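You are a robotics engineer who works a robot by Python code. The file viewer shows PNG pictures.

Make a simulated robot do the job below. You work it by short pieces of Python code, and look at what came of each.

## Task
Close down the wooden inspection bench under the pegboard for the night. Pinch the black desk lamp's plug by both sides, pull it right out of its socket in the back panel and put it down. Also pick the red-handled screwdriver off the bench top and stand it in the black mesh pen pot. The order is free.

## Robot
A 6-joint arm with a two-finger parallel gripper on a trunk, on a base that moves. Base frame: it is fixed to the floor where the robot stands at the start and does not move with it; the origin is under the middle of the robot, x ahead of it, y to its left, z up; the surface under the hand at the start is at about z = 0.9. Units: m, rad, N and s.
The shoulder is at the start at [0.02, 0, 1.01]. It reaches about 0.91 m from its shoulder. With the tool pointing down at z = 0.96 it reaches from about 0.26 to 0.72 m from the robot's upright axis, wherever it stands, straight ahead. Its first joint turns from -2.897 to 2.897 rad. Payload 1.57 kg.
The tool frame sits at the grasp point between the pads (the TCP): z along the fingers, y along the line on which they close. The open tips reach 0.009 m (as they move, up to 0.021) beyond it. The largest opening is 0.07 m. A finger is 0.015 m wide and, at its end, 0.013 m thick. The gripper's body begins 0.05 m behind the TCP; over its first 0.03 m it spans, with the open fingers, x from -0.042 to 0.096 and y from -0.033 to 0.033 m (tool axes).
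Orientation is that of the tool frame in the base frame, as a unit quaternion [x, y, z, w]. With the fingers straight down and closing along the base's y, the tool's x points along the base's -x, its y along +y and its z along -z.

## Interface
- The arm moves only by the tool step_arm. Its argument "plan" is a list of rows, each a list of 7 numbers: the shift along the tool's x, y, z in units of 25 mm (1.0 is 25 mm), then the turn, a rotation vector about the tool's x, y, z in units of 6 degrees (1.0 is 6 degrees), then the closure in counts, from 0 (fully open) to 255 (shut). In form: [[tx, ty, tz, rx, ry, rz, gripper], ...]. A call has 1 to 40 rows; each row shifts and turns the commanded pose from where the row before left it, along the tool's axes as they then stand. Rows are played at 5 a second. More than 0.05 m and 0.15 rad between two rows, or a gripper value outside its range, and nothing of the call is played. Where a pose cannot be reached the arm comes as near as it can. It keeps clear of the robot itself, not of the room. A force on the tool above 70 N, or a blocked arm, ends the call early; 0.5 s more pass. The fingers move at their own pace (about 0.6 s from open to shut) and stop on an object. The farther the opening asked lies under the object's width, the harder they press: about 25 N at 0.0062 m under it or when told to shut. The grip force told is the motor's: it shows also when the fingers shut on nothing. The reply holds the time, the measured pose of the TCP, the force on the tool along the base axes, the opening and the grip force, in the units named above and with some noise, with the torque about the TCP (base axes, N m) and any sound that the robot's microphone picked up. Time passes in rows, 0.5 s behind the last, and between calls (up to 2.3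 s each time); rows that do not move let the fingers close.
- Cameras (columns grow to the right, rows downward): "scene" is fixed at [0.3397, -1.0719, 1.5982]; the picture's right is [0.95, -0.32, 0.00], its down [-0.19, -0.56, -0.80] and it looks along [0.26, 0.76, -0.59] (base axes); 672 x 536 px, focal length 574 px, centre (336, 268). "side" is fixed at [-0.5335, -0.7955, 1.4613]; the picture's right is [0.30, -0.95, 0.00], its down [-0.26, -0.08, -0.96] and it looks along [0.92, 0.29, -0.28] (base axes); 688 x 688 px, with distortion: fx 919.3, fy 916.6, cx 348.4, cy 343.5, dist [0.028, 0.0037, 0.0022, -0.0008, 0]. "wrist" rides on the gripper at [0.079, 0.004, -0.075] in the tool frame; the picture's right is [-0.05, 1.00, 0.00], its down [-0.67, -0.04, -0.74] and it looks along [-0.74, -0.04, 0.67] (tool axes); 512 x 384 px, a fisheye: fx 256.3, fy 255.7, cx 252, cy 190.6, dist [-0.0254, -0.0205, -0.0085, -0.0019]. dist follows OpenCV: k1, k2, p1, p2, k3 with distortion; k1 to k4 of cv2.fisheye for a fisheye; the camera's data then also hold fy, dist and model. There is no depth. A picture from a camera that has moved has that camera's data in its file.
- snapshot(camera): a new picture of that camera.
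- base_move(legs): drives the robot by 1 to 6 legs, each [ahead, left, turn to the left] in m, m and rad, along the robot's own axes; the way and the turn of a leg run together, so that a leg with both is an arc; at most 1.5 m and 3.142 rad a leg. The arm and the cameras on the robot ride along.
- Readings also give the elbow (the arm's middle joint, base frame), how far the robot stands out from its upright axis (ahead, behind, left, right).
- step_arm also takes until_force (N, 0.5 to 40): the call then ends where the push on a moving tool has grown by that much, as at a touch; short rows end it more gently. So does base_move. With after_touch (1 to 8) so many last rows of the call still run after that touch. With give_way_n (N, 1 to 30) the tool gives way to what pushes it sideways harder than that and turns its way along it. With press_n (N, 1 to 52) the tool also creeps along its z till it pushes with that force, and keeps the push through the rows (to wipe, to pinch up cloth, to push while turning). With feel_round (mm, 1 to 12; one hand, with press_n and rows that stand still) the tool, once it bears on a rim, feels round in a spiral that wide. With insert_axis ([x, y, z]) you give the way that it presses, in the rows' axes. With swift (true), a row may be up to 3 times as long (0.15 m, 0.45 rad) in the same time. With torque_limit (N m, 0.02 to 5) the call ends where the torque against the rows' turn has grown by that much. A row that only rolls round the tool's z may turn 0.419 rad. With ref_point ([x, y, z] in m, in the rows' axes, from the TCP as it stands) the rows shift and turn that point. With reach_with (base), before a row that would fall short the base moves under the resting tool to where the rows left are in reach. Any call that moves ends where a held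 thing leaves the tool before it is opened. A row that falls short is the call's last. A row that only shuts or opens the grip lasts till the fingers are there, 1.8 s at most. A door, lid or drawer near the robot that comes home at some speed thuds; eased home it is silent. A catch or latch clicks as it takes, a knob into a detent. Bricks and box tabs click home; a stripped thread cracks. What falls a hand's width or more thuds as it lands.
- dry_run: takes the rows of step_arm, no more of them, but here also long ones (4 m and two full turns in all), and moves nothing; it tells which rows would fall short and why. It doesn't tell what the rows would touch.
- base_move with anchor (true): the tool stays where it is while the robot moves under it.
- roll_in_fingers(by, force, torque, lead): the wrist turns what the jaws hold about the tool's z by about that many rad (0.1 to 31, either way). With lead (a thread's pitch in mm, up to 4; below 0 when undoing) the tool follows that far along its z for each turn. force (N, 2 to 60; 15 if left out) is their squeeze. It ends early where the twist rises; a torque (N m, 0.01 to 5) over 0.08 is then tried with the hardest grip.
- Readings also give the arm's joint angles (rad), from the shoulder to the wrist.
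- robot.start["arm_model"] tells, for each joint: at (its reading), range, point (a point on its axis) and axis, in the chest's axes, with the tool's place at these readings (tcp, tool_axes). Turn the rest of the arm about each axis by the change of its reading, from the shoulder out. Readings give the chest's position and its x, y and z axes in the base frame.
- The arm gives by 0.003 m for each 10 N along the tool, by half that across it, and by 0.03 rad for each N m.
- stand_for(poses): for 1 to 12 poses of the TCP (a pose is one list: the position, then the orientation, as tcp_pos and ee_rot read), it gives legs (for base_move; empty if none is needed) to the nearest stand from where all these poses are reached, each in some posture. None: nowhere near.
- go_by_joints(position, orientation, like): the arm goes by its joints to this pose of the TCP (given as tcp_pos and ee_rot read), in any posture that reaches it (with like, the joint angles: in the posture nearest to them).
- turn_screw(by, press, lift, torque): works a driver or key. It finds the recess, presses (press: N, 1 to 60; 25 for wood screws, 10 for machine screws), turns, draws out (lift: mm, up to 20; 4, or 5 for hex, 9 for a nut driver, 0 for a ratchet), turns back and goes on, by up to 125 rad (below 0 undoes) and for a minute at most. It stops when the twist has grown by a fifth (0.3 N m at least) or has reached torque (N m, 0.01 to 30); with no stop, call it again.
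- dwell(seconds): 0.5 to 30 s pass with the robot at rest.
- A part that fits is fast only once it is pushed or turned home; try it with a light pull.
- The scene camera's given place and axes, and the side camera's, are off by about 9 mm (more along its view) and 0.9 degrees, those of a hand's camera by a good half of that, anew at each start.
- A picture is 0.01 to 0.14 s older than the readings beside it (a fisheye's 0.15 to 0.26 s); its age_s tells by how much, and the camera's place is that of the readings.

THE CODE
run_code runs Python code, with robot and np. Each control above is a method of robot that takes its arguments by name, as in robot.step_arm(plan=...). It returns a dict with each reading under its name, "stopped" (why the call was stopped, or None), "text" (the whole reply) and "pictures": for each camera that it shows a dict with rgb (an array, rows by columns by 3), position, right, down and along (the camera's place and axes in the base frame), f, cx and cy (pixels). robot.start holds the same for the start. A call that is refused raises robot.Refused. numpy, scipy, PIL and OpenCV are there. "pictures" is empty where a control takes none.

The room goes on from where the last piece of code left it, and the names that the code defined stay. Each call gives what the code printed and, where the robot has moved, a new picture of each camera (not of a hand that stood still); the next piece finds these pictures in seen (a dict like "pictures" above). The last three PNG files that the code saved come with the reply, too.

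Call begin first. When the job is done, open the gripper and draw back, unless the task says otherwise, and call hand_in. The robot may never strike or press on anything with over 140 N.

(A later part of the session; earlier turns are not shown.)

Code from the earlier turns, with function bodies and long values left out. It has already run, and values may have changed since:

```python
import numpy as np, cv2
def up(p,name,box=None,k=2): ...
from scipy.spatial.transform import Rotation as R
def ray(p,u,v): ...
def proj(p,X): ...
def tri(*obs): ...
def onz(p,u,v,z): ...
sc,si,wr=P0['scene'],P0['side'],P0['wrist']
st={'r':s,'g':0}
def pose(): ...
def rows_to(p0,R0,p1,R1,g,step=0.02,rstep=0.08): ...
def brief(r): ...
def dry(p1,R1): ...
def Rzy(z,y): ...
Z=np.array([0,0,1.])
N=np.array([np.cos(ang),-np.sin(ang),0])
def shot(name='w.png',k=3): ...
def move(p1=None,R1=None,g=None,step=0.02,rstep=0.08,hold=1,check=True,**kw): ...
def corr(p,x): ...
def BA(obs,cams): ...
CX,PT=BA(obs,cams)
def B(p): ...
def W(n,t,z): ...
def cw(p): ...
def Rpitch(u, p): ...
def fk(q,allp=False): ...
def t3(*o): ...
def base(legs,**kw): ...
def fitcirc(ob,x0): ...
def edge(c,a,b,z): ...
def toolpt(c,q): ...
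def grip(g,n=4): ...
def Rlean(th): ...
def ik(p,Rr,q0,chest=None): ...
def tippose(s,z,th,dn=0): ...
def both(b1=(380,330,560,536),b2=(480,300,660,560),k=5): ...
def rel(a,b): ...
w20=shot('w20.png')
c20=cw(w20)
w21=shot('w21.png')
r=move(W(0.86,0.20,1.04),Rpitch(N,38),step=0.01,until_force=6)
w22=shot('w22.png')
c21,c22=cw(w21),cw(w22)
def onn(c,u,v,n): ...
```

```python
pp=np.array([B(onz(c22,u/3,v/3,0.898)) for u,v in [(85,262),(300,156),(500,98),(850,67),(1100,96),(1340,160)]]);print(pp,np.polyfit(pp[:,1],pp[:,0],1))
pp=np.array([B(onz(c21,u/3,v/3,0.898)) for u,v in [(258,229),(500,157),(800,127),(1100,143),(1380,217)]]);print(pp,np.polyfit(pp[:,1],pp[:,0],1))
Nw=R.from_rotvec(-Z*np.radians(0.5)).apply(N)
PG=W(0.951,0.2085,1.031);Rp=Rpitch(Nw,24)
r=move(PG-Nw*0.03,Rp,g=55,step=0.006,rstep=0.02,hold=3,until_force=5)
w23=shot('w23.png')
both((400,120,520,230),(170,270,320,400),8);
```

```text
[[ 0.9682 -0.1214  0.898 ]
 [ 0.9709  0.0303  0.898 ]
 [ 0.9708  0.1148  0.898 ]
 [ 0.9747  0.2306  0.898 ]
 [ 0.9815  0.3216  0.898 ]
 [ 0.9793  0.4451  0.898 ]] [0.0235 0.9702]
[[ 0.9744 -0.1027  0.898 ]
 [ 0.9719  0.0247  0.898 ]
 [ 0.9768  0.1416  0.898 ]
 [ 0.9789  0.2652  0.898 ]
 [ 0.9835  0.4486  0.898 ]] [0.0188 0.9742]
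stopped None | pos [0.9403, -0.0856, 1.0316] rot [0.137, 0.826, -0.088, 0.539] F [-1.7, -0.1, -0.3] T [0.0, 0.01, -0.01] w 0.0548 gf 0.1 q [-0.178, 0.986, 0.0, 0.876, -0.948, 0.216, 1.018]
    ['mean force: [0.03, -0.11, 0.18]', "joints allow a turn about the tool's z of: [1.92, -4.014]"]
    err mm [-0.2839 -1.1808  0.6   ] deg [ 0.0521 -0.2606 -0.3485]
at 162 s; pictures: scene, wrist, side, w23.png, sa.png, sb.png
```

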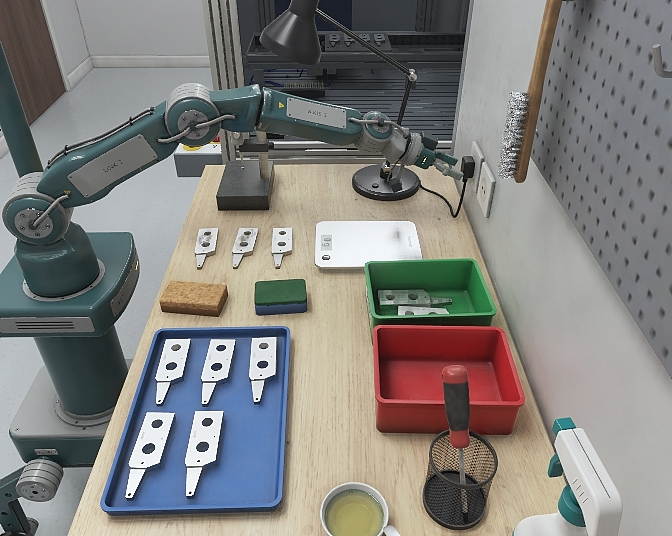

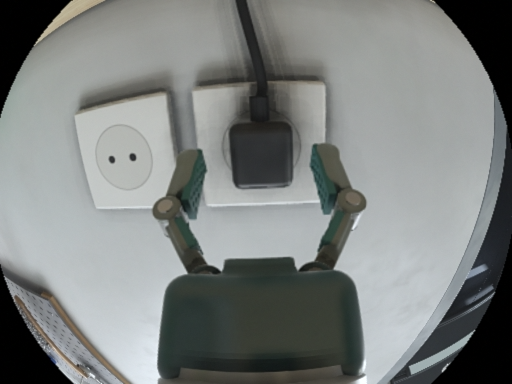

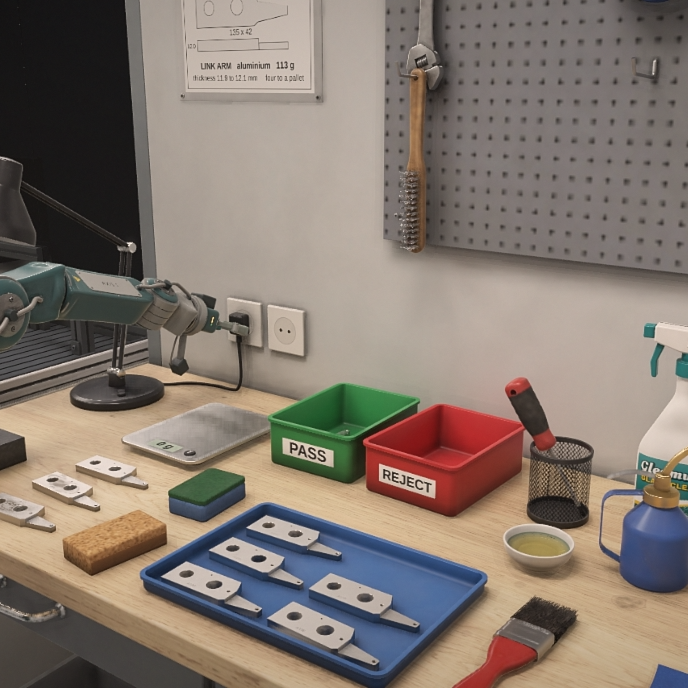

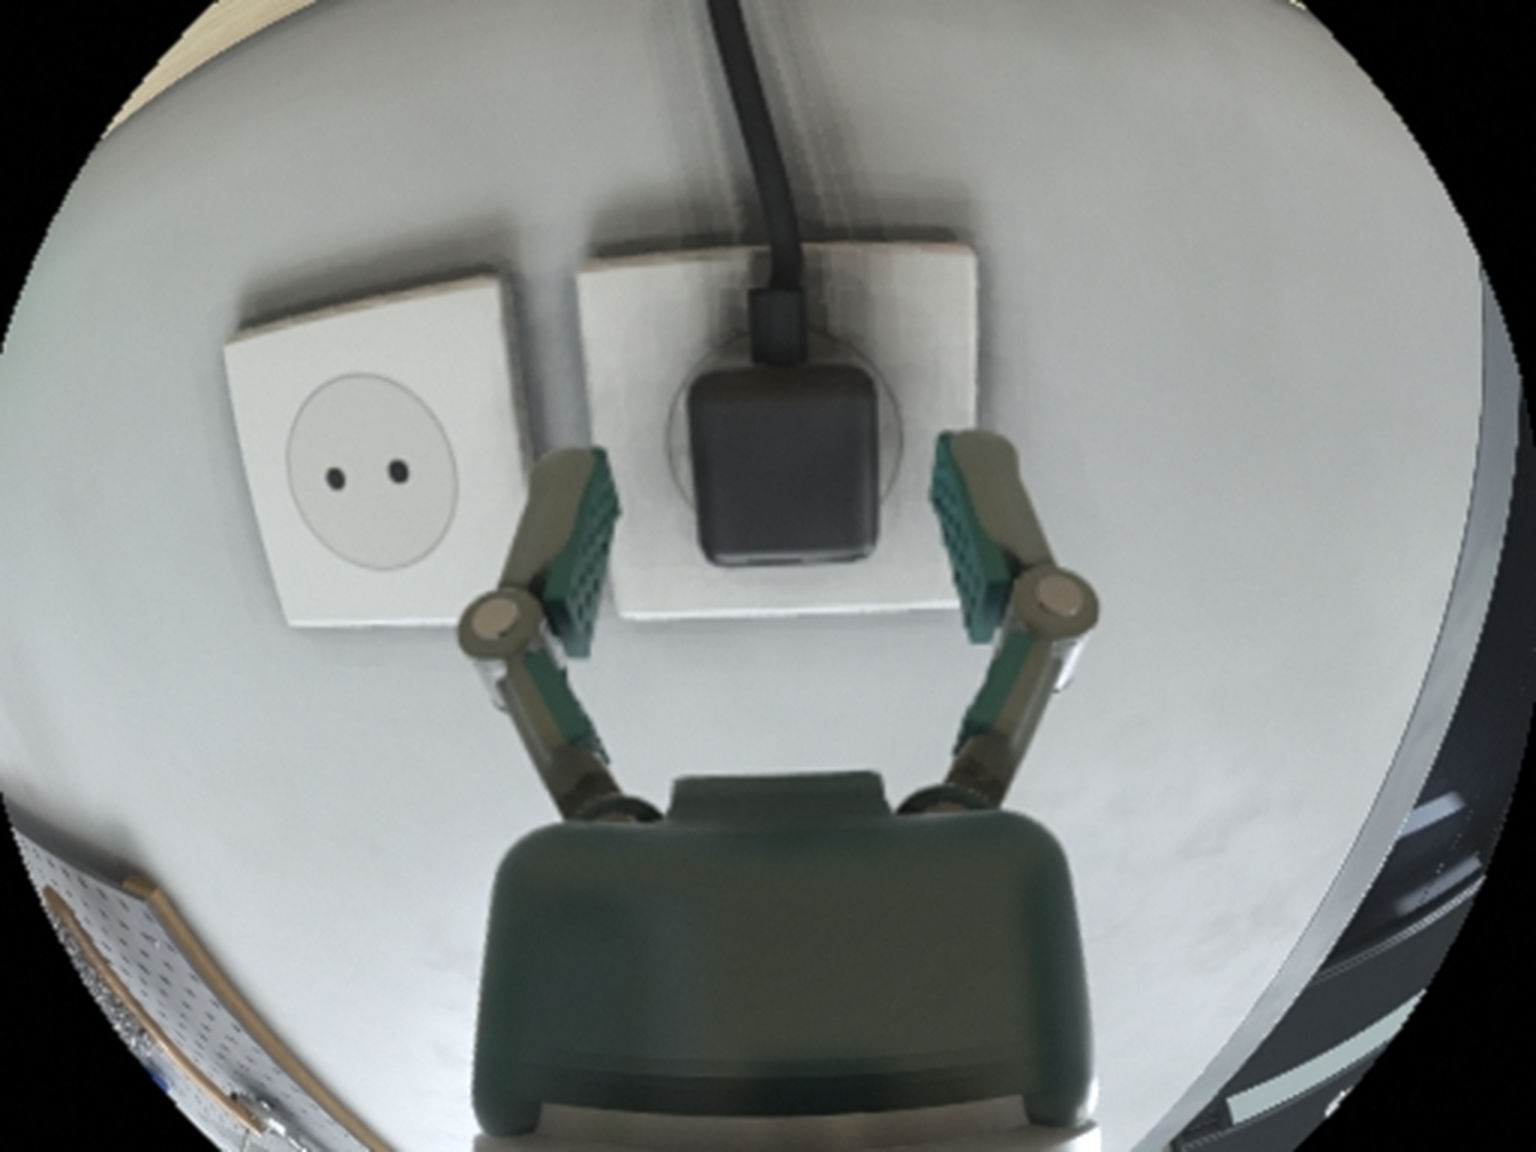

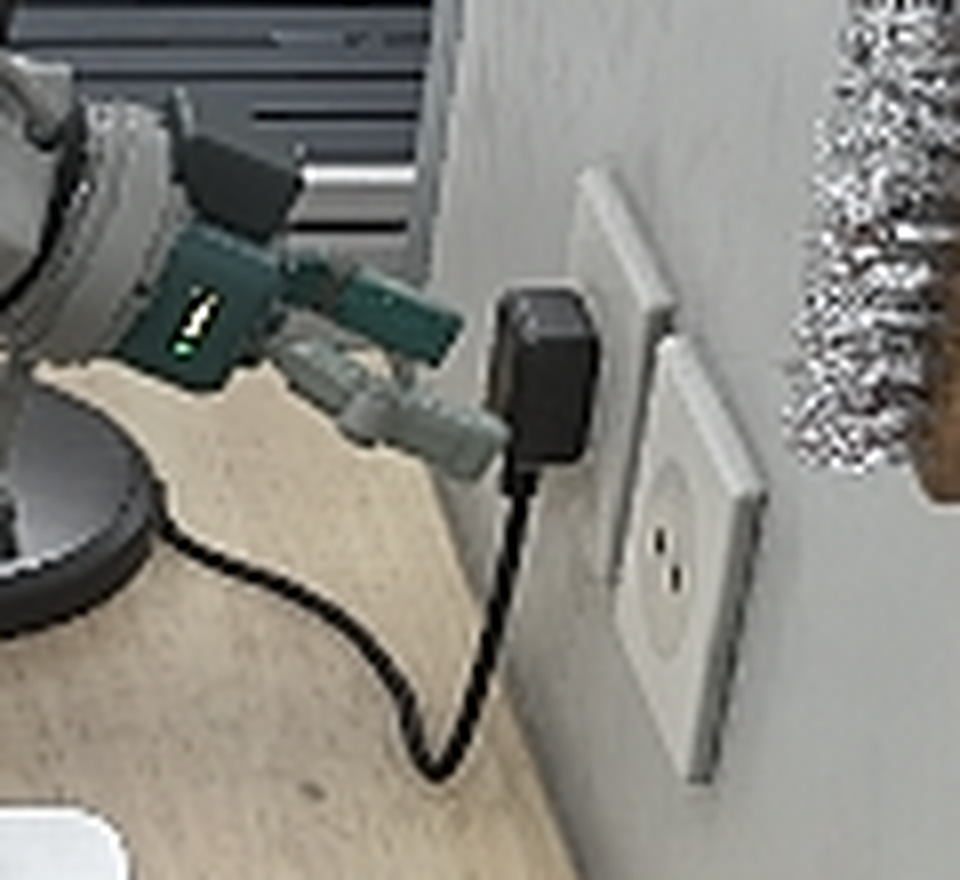

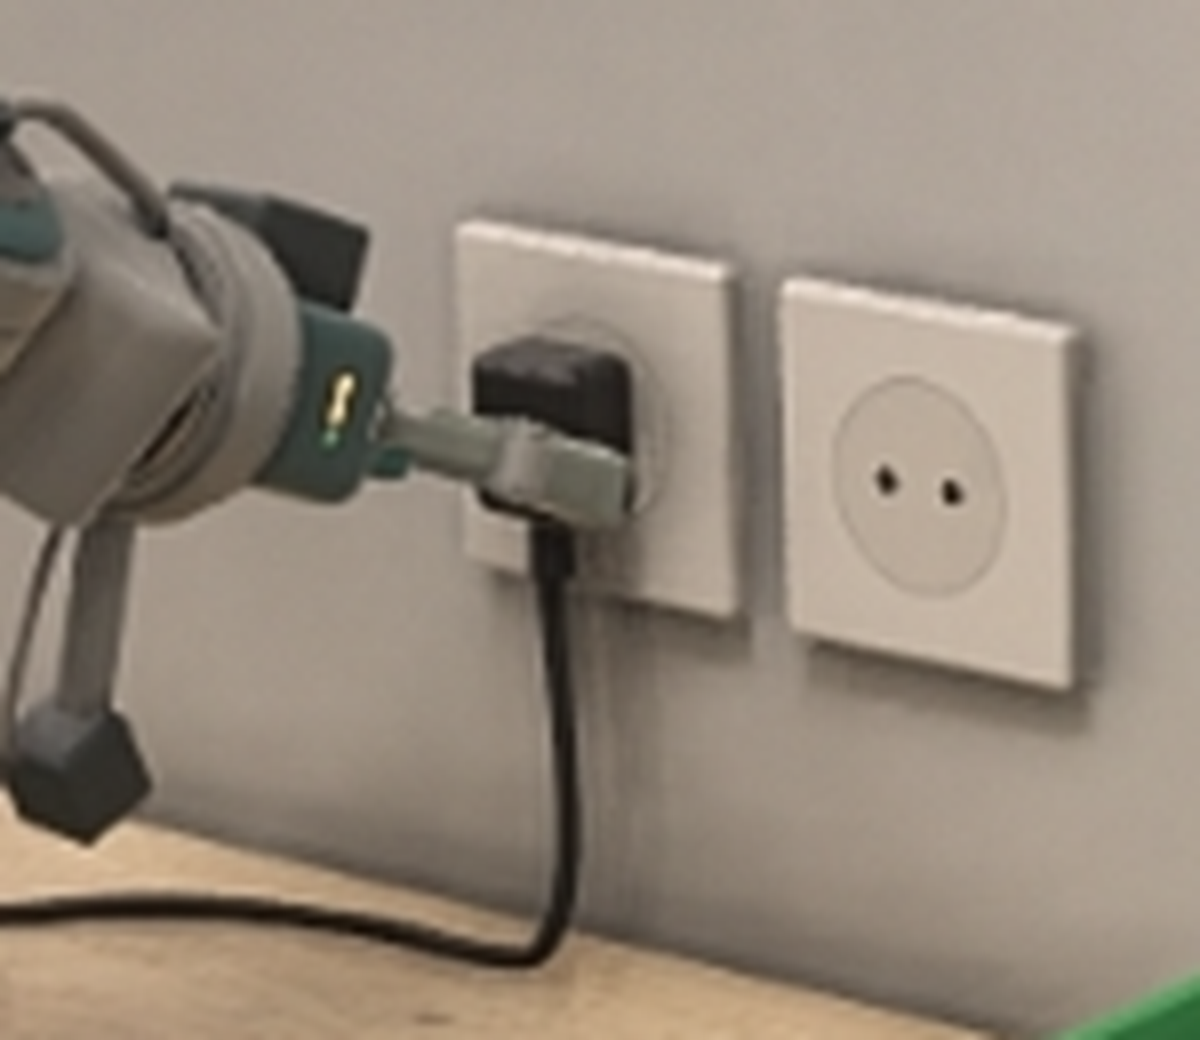

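```python
c23=cw(w23)
print(t3((c23,335,479),(c21,695,467),(c22,454,474))[1:],t3((c23,777,290),(c21,1018,349),(c22,801,335))[1:],t3((c23,975,250),(c21,1109,347),(c22,937,318))[1:],t3((c23,579,272),(c21,891,343),(c22,660,328))[1:])
L=onn(c23,696,480,0.952);Rr_=onn(c23,879,474,0.952);print(L,Rr_,(L+Rr_)/2,B(pose()[0]))
Nw=R.from_rotvec(-Z*np.radians(1.0)).apply(N);Rp=Rpitch(Nw,24)
tc=(L+Rr_)[1]/2
PG=W(0.951,tc,1.031)
r=move(PG,Rp,step=0.003,rstep=0.01,hold=3,until_force=4)
w24=shot('w24.png')
both((400,120,520,230),(170,270,320,400),8);
```

```text
(array([0.968 , 0.0984, 1.0284]), array([0.001 , 0.001 , 0.0019])) (array([0.9548, 0.2085, 0.9949]), array([0.0013, 0.0008, 0.0014])) (array([0.9726, 0.2506, 0.9885]), array([0.0008, 0.001 , 0.0018])) (array([0.9707, 0.1674, 0.9886]), array([0.0012, 0.0007, 0.0017]))
[0.952  0.1912 1.0318] [0.952  0.2267 1.0322] [0.952  0.2089 1.032 ] [0.9211 0.2076 1.0316]
stopped stopped in row 11: the force on the tool changed by as much as was asked; the commanded pose now lies on the row's line, as far along as the tool got | pos [0.9676, -0.0927, 1.0303] rot [0.137, 0.826, -0.088, 0.539] F [-1.4, -0.3, 0.3] T [-0.01, 0.02, 0.0] w 0.0548 gf 0.1 q [-0.173, 1.141, 0.0, 0.579, -0.572, 0.318, 0.628]
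    ["joints allow a turn about the tool's z of: [2.269, -3.665]", "stopped in row 11: the force on the tool changed by as much as was asked; the commanded pose now lies on the row's line, as far along as the tool got"]
    err mm [-1.5877  0.7629 -0.7   ] deg [ 0.051  -0.2608  0.1515]
at 166 s; pictures: scene, wrist, side, w24.png, sa.png, sb.png
```

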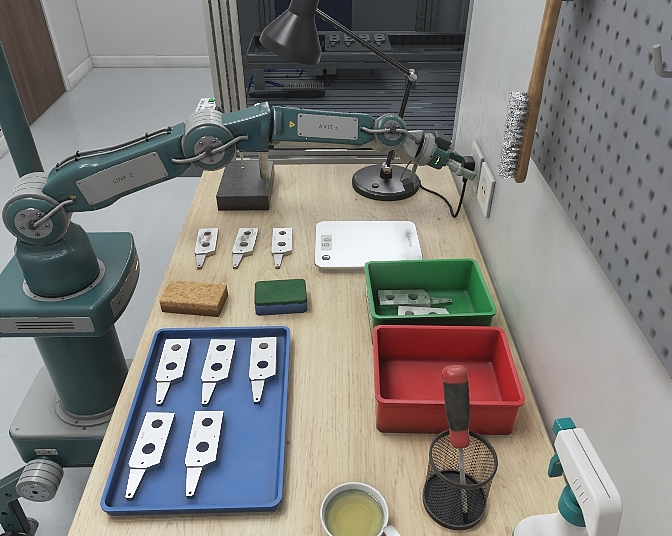

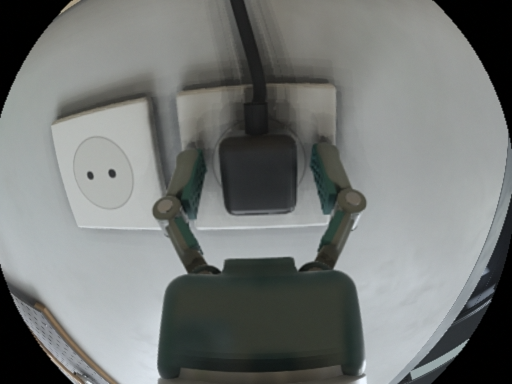

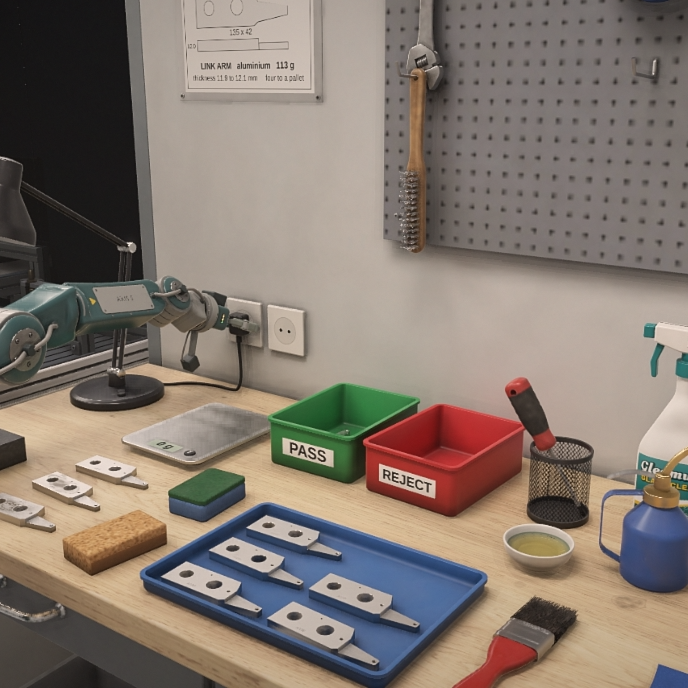

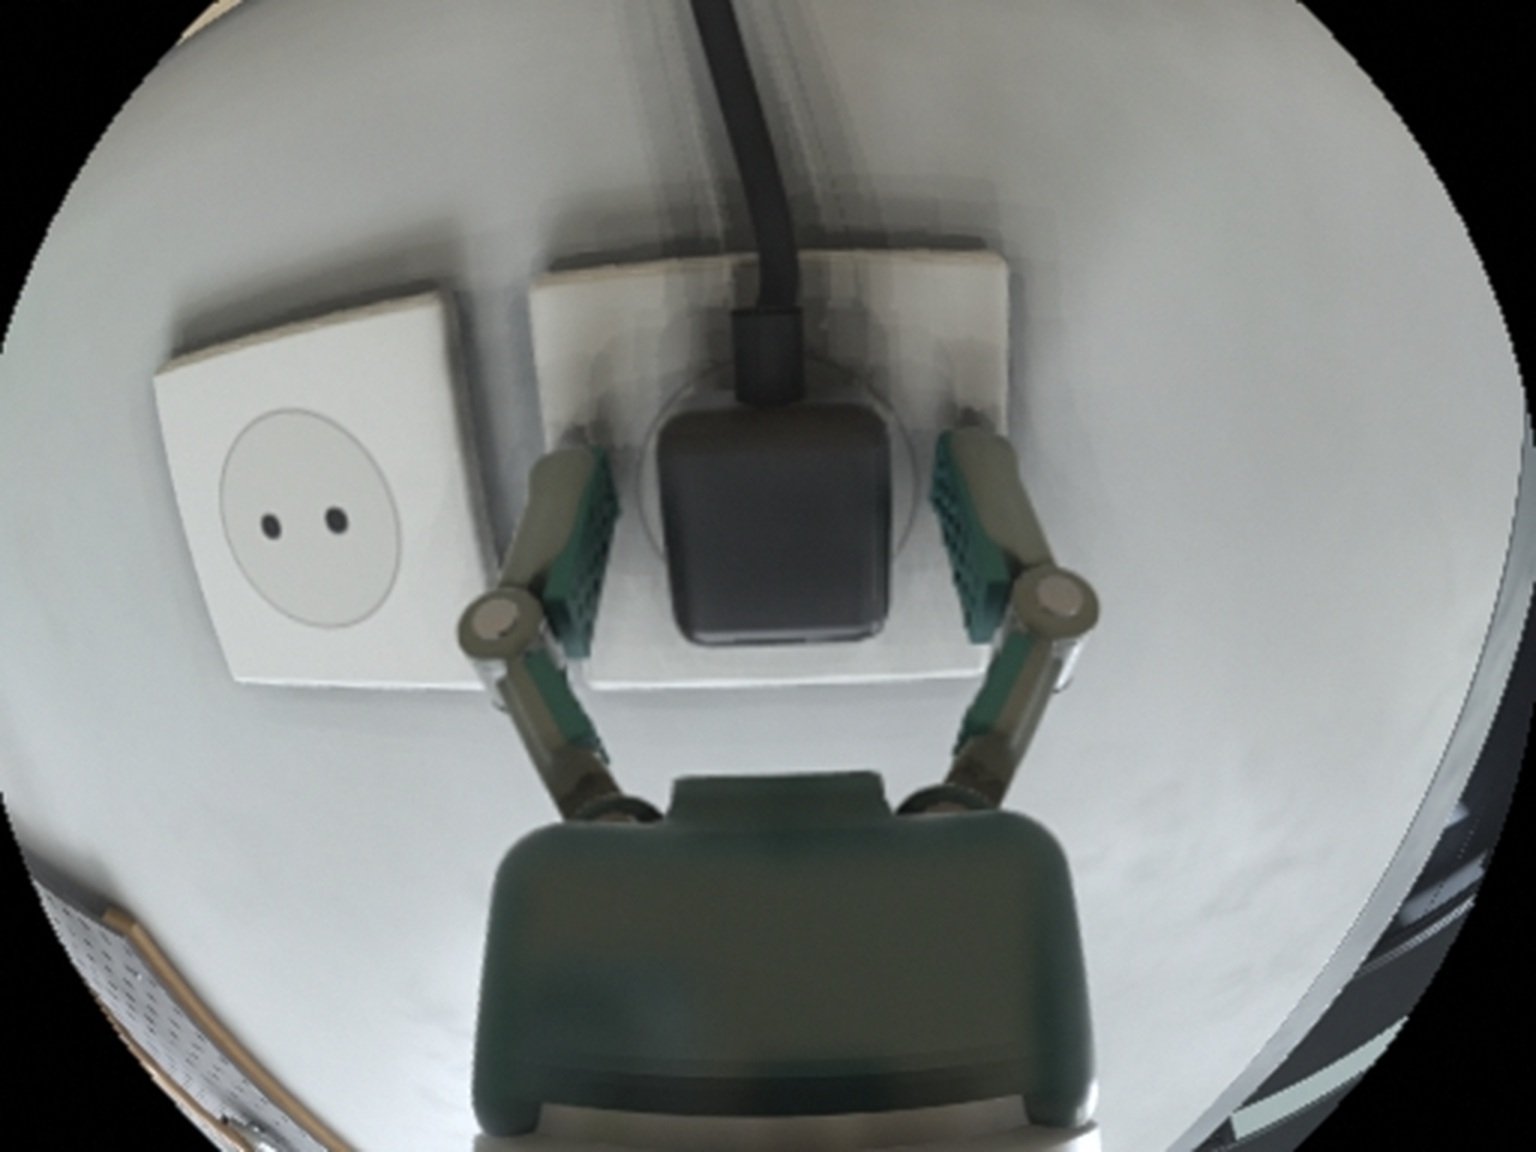

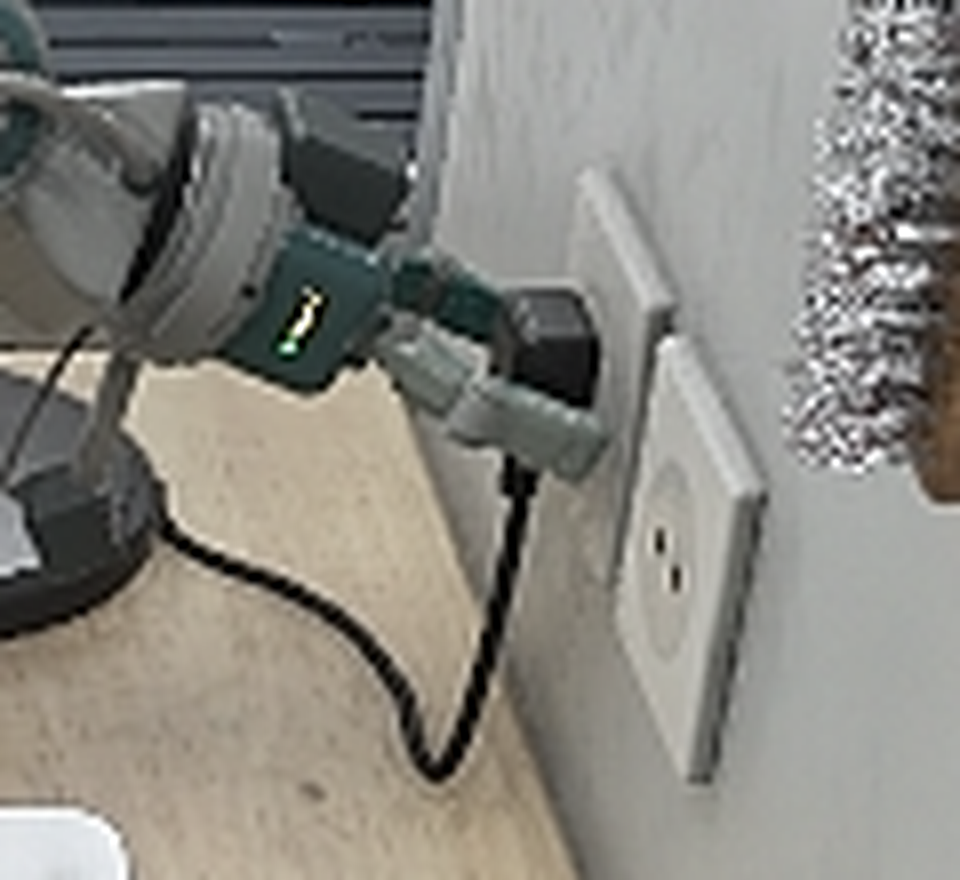

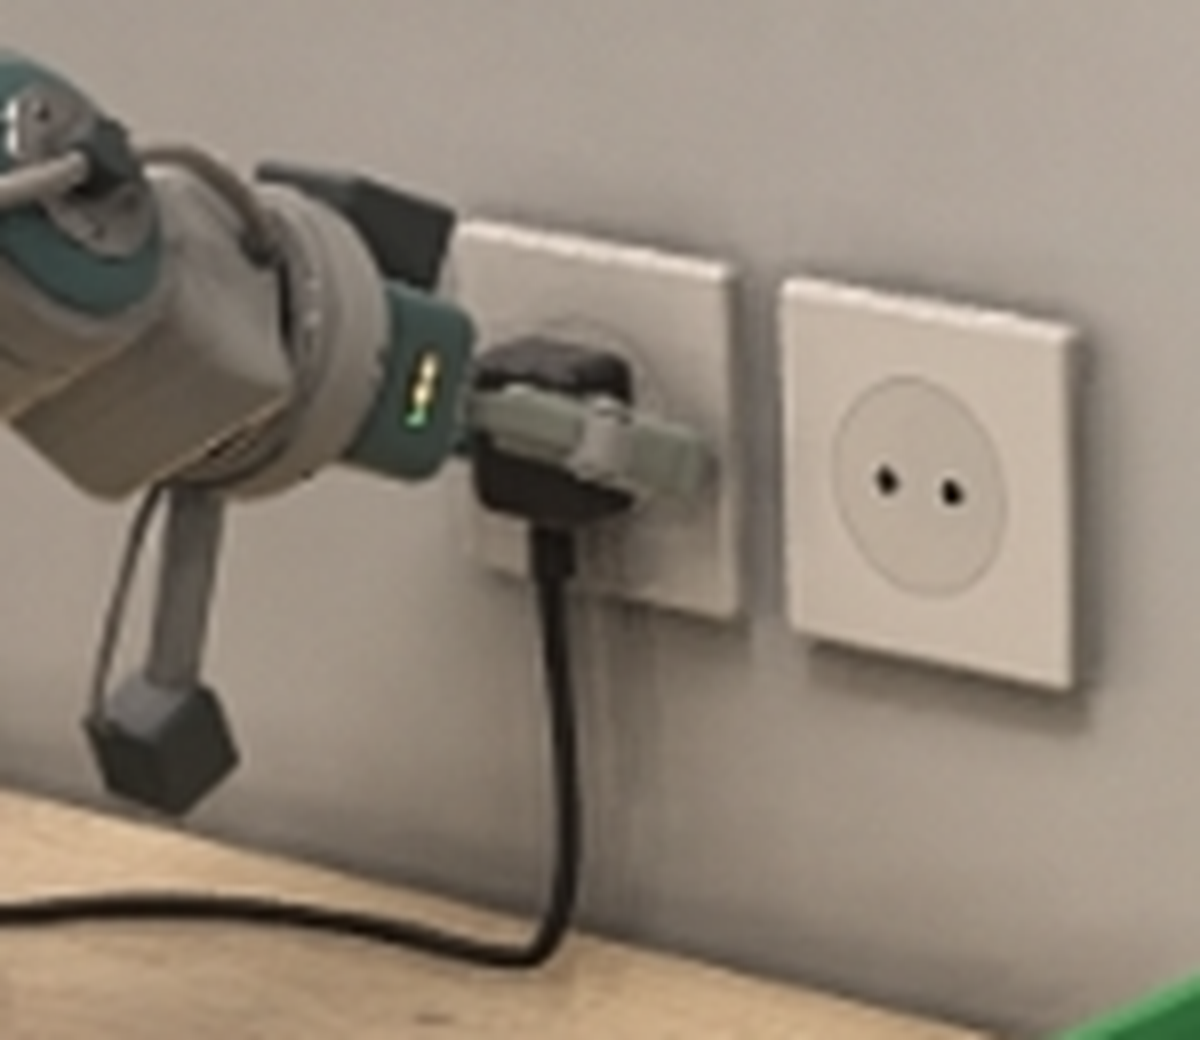

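```python
def rel_move(d,n,g=None,hold=2,**kw):
    p,Rr=pose()
    if g is not None: st['g']=g
    v=Rr.inv().apply(d)/n/0.025
    r=robot.step_arm(plan=[[*map(float,v),0,0,0,st['g']]]*n+[[0,0,0,0,0,0,st['g']]]*hold,**kw);st['r']=r;brief(r);print('   B',B(pose()[0]),'F bench',B(np.array(r['force'])));return r
rel_move(-Nw*0.005+Z*0.002,3)
r=robot.step_arm(plan=[[0,0,0,0,0,0,g] for g in (85,105,120,135,160,255,255,255,255)]);st['r']=r;st['g']=255;brief(r)
w25=shot('w25.png')
both((400,120,520,230),(170,270,320,400),8);
```

```text
stopped None | pos [0.9622, -0.0924, 1.0334] rot [0.137, 0.826, -0.088, 0.539] F [0.4, 0.6, 1.2] T [0.03, -0.01, 0.02] w 0.0548 gf 0.0 q [-0.175, 1.101, 0.0, 0.649, -0.632, 0.293, 0.689]
    ['mean force: [0.32, -0.25, -0.15]', "joints allow a turn about the tool's z of: [2.269, -3.665]"]
   B [0.944  0.2078 1.0334] F bench [0.1962 0.6939 1.2   ]
stopped None | pos [0.963, -0.0901, 1.0335] rot [0.134, 0.827, -0.088, 0.539] F [3.0, 1.1, 1.8] T [-0.01, -0.09, -0.11] w 0.0358 gf 23.5 q [-0.175, 1.103, 0.0, 0.644, -0.62, 0.295, 0.675]
    ['mean force: [1.48, 0.78, 0.95]', "joints allow a turn about the tool's z of: [2.269, -3.665]"]
at 170 s; pictures: scene, wrist, side, w25.png, sa.png, sb.png
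```

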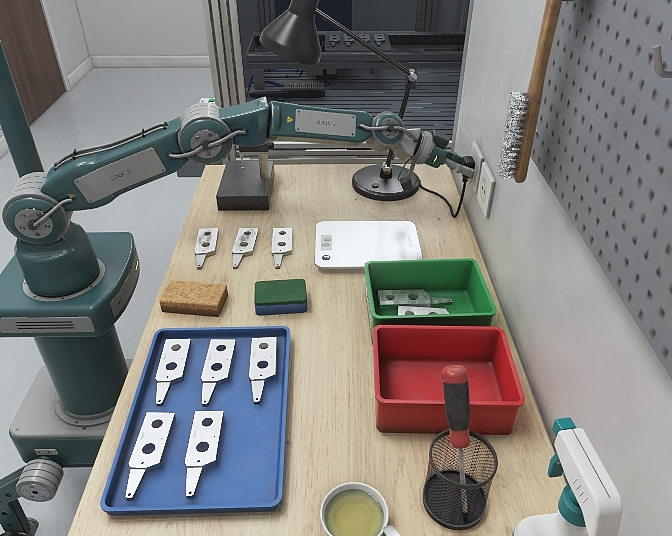

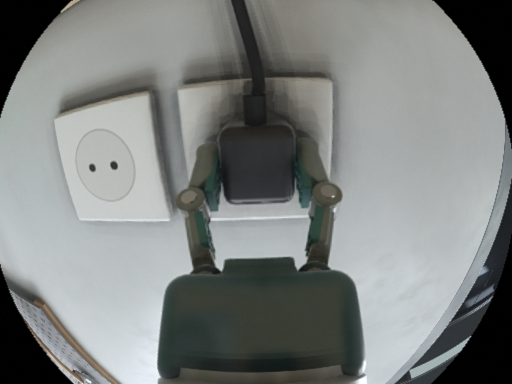

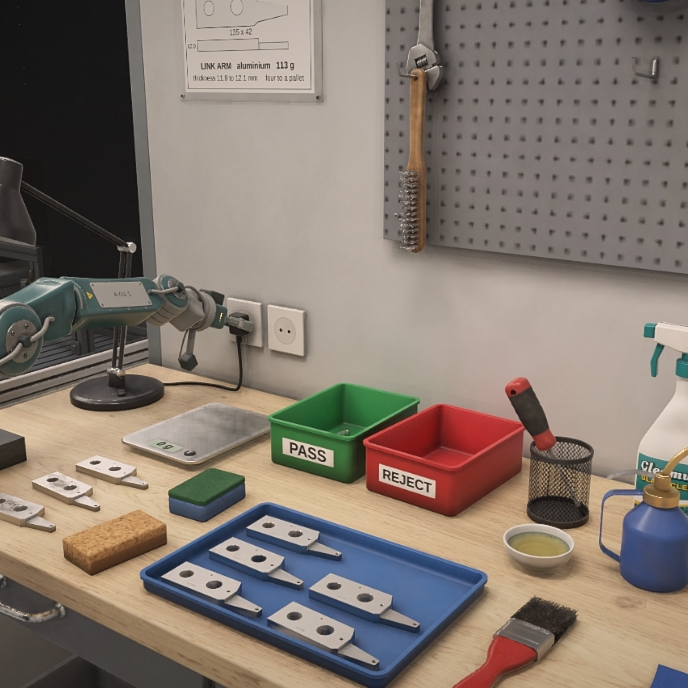

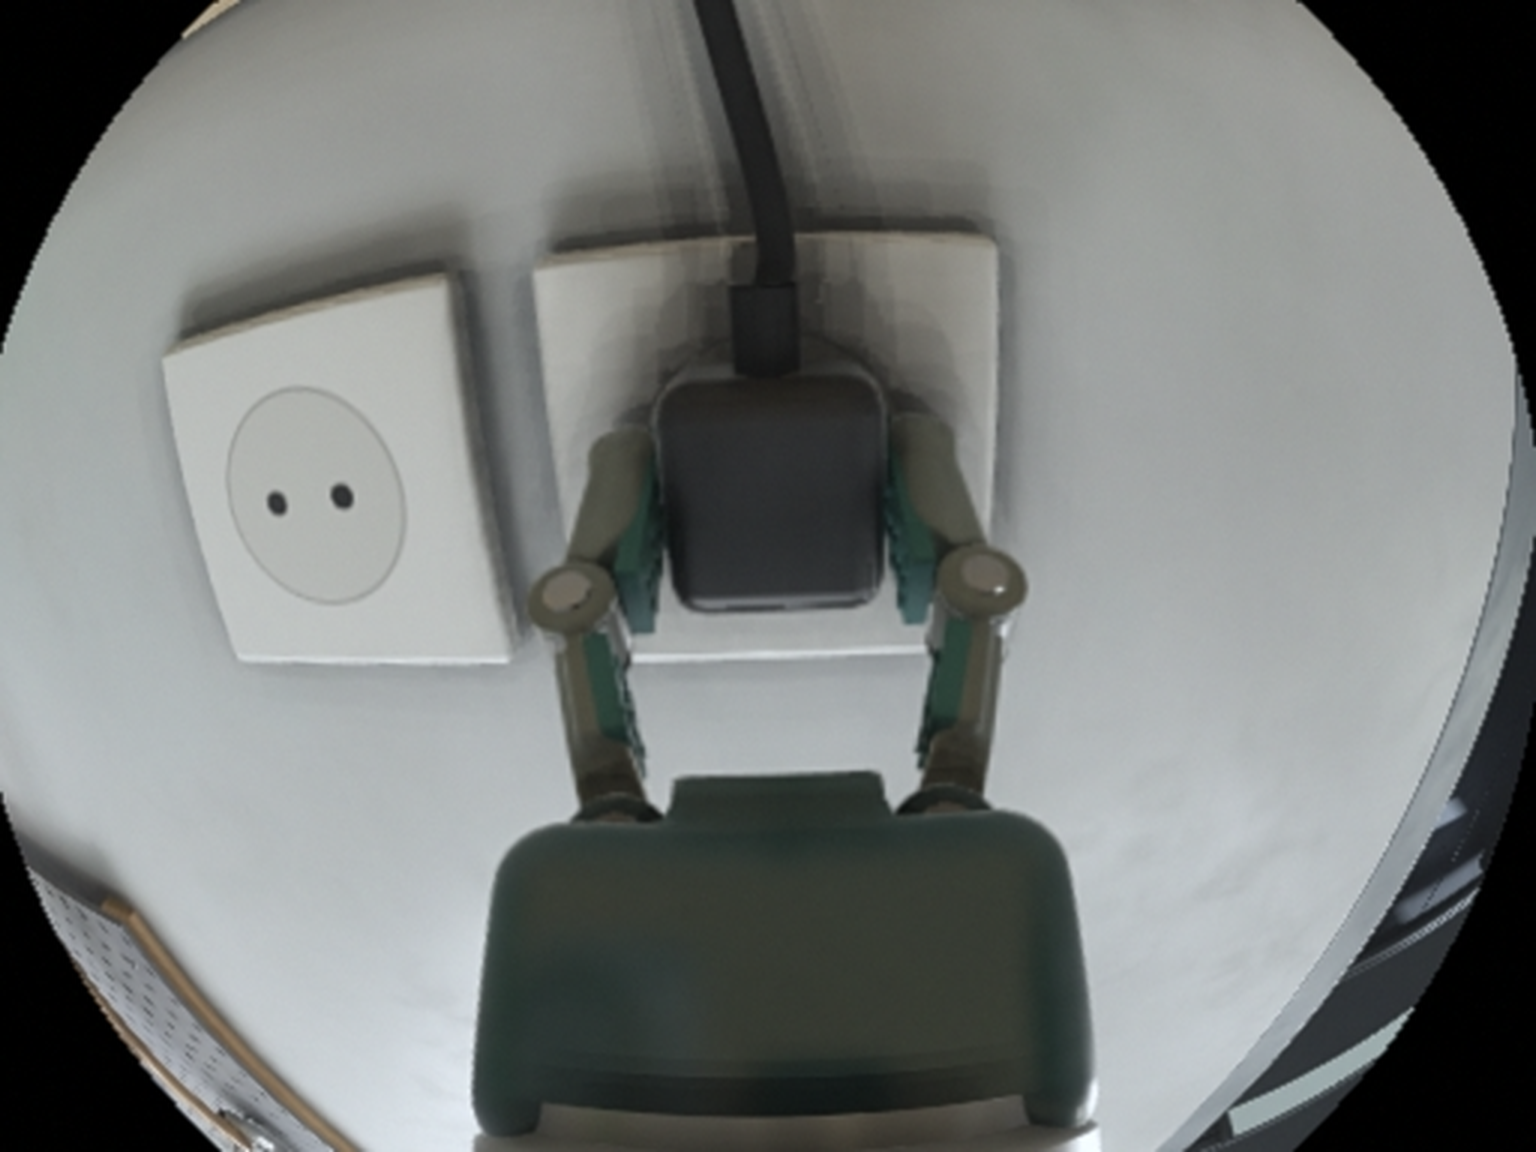

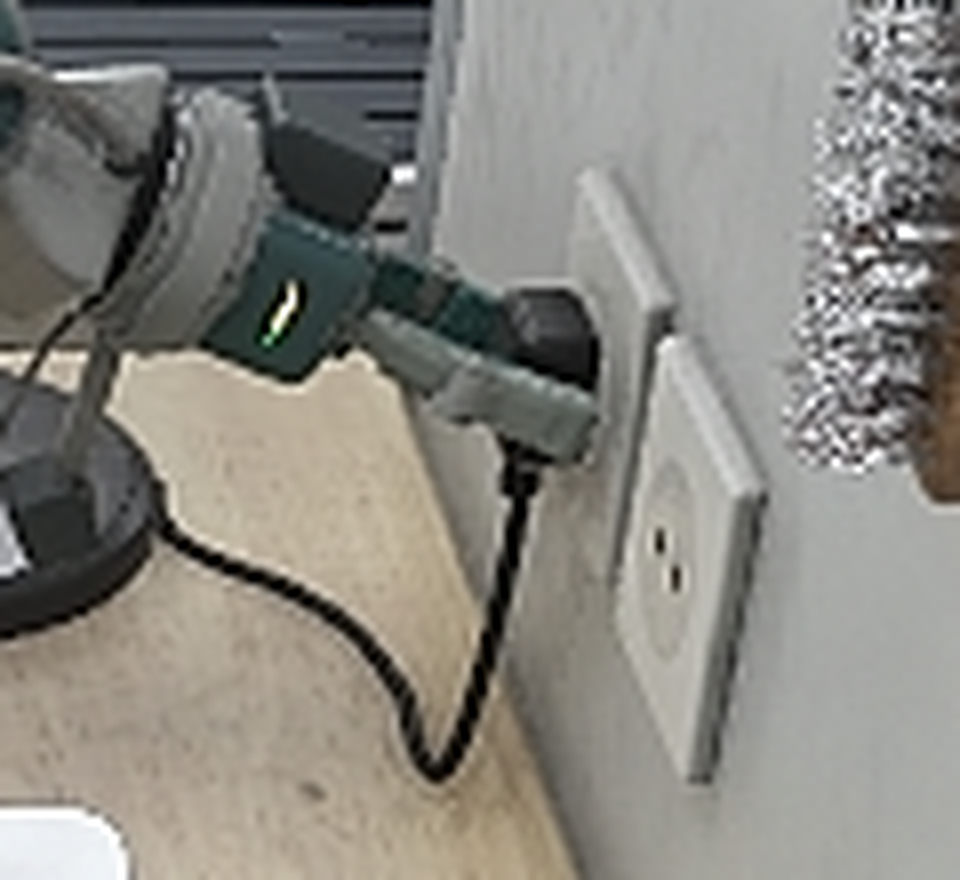

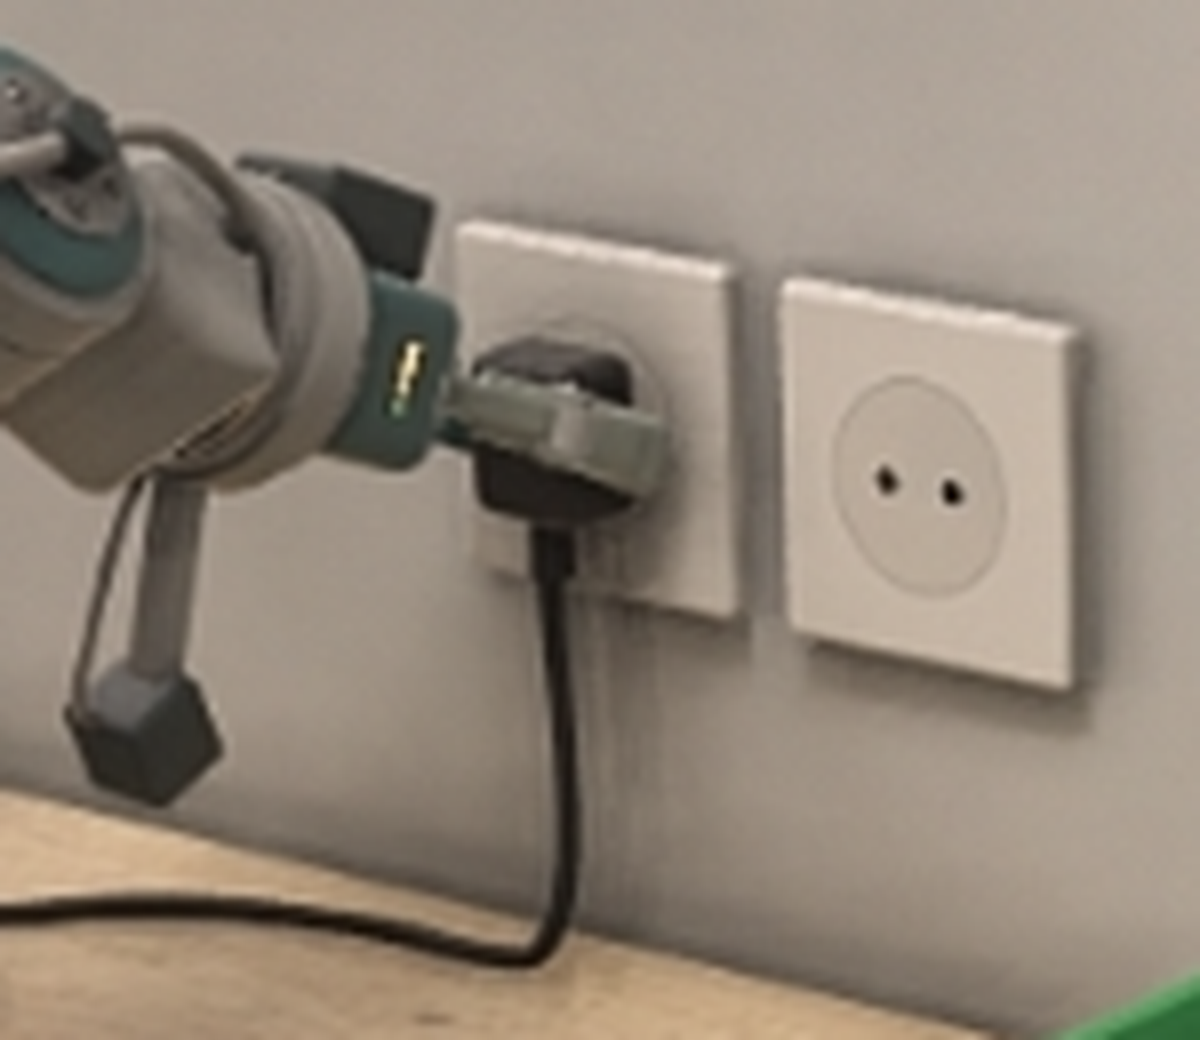

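```python
p_in,R_in=pose()
r=rel_move(-Nw*0.012,8,hold=2,until_force=38)
w26=shot('w26.png')
both((400,120,520,230),(170,270,320,400),8);
```

```text
stopped None | pos [0.9534, -0.087, 1.033] rot [0.134, 0.826, -0.088, 0.541] F [4.9, -0.5, 2.6] T [-0.05, -0.15, 0.05] w 0.0358 gf 23.5 q [-0.176, 1.045, 0.0, 0.759, -0.768, 0.25, 0.829]
    ['mean force: [4.79, -0.68, 2.18]', "joints allow a turn about the tool's z of: [2.094, -3.84]"]
   B [0.934  0.2102 1.033 ] F bench [4.8165 1.0303 2.6   ]
at 173 s; pictures: scene, wrist, side, w26.png, sa.png, sb.png
```

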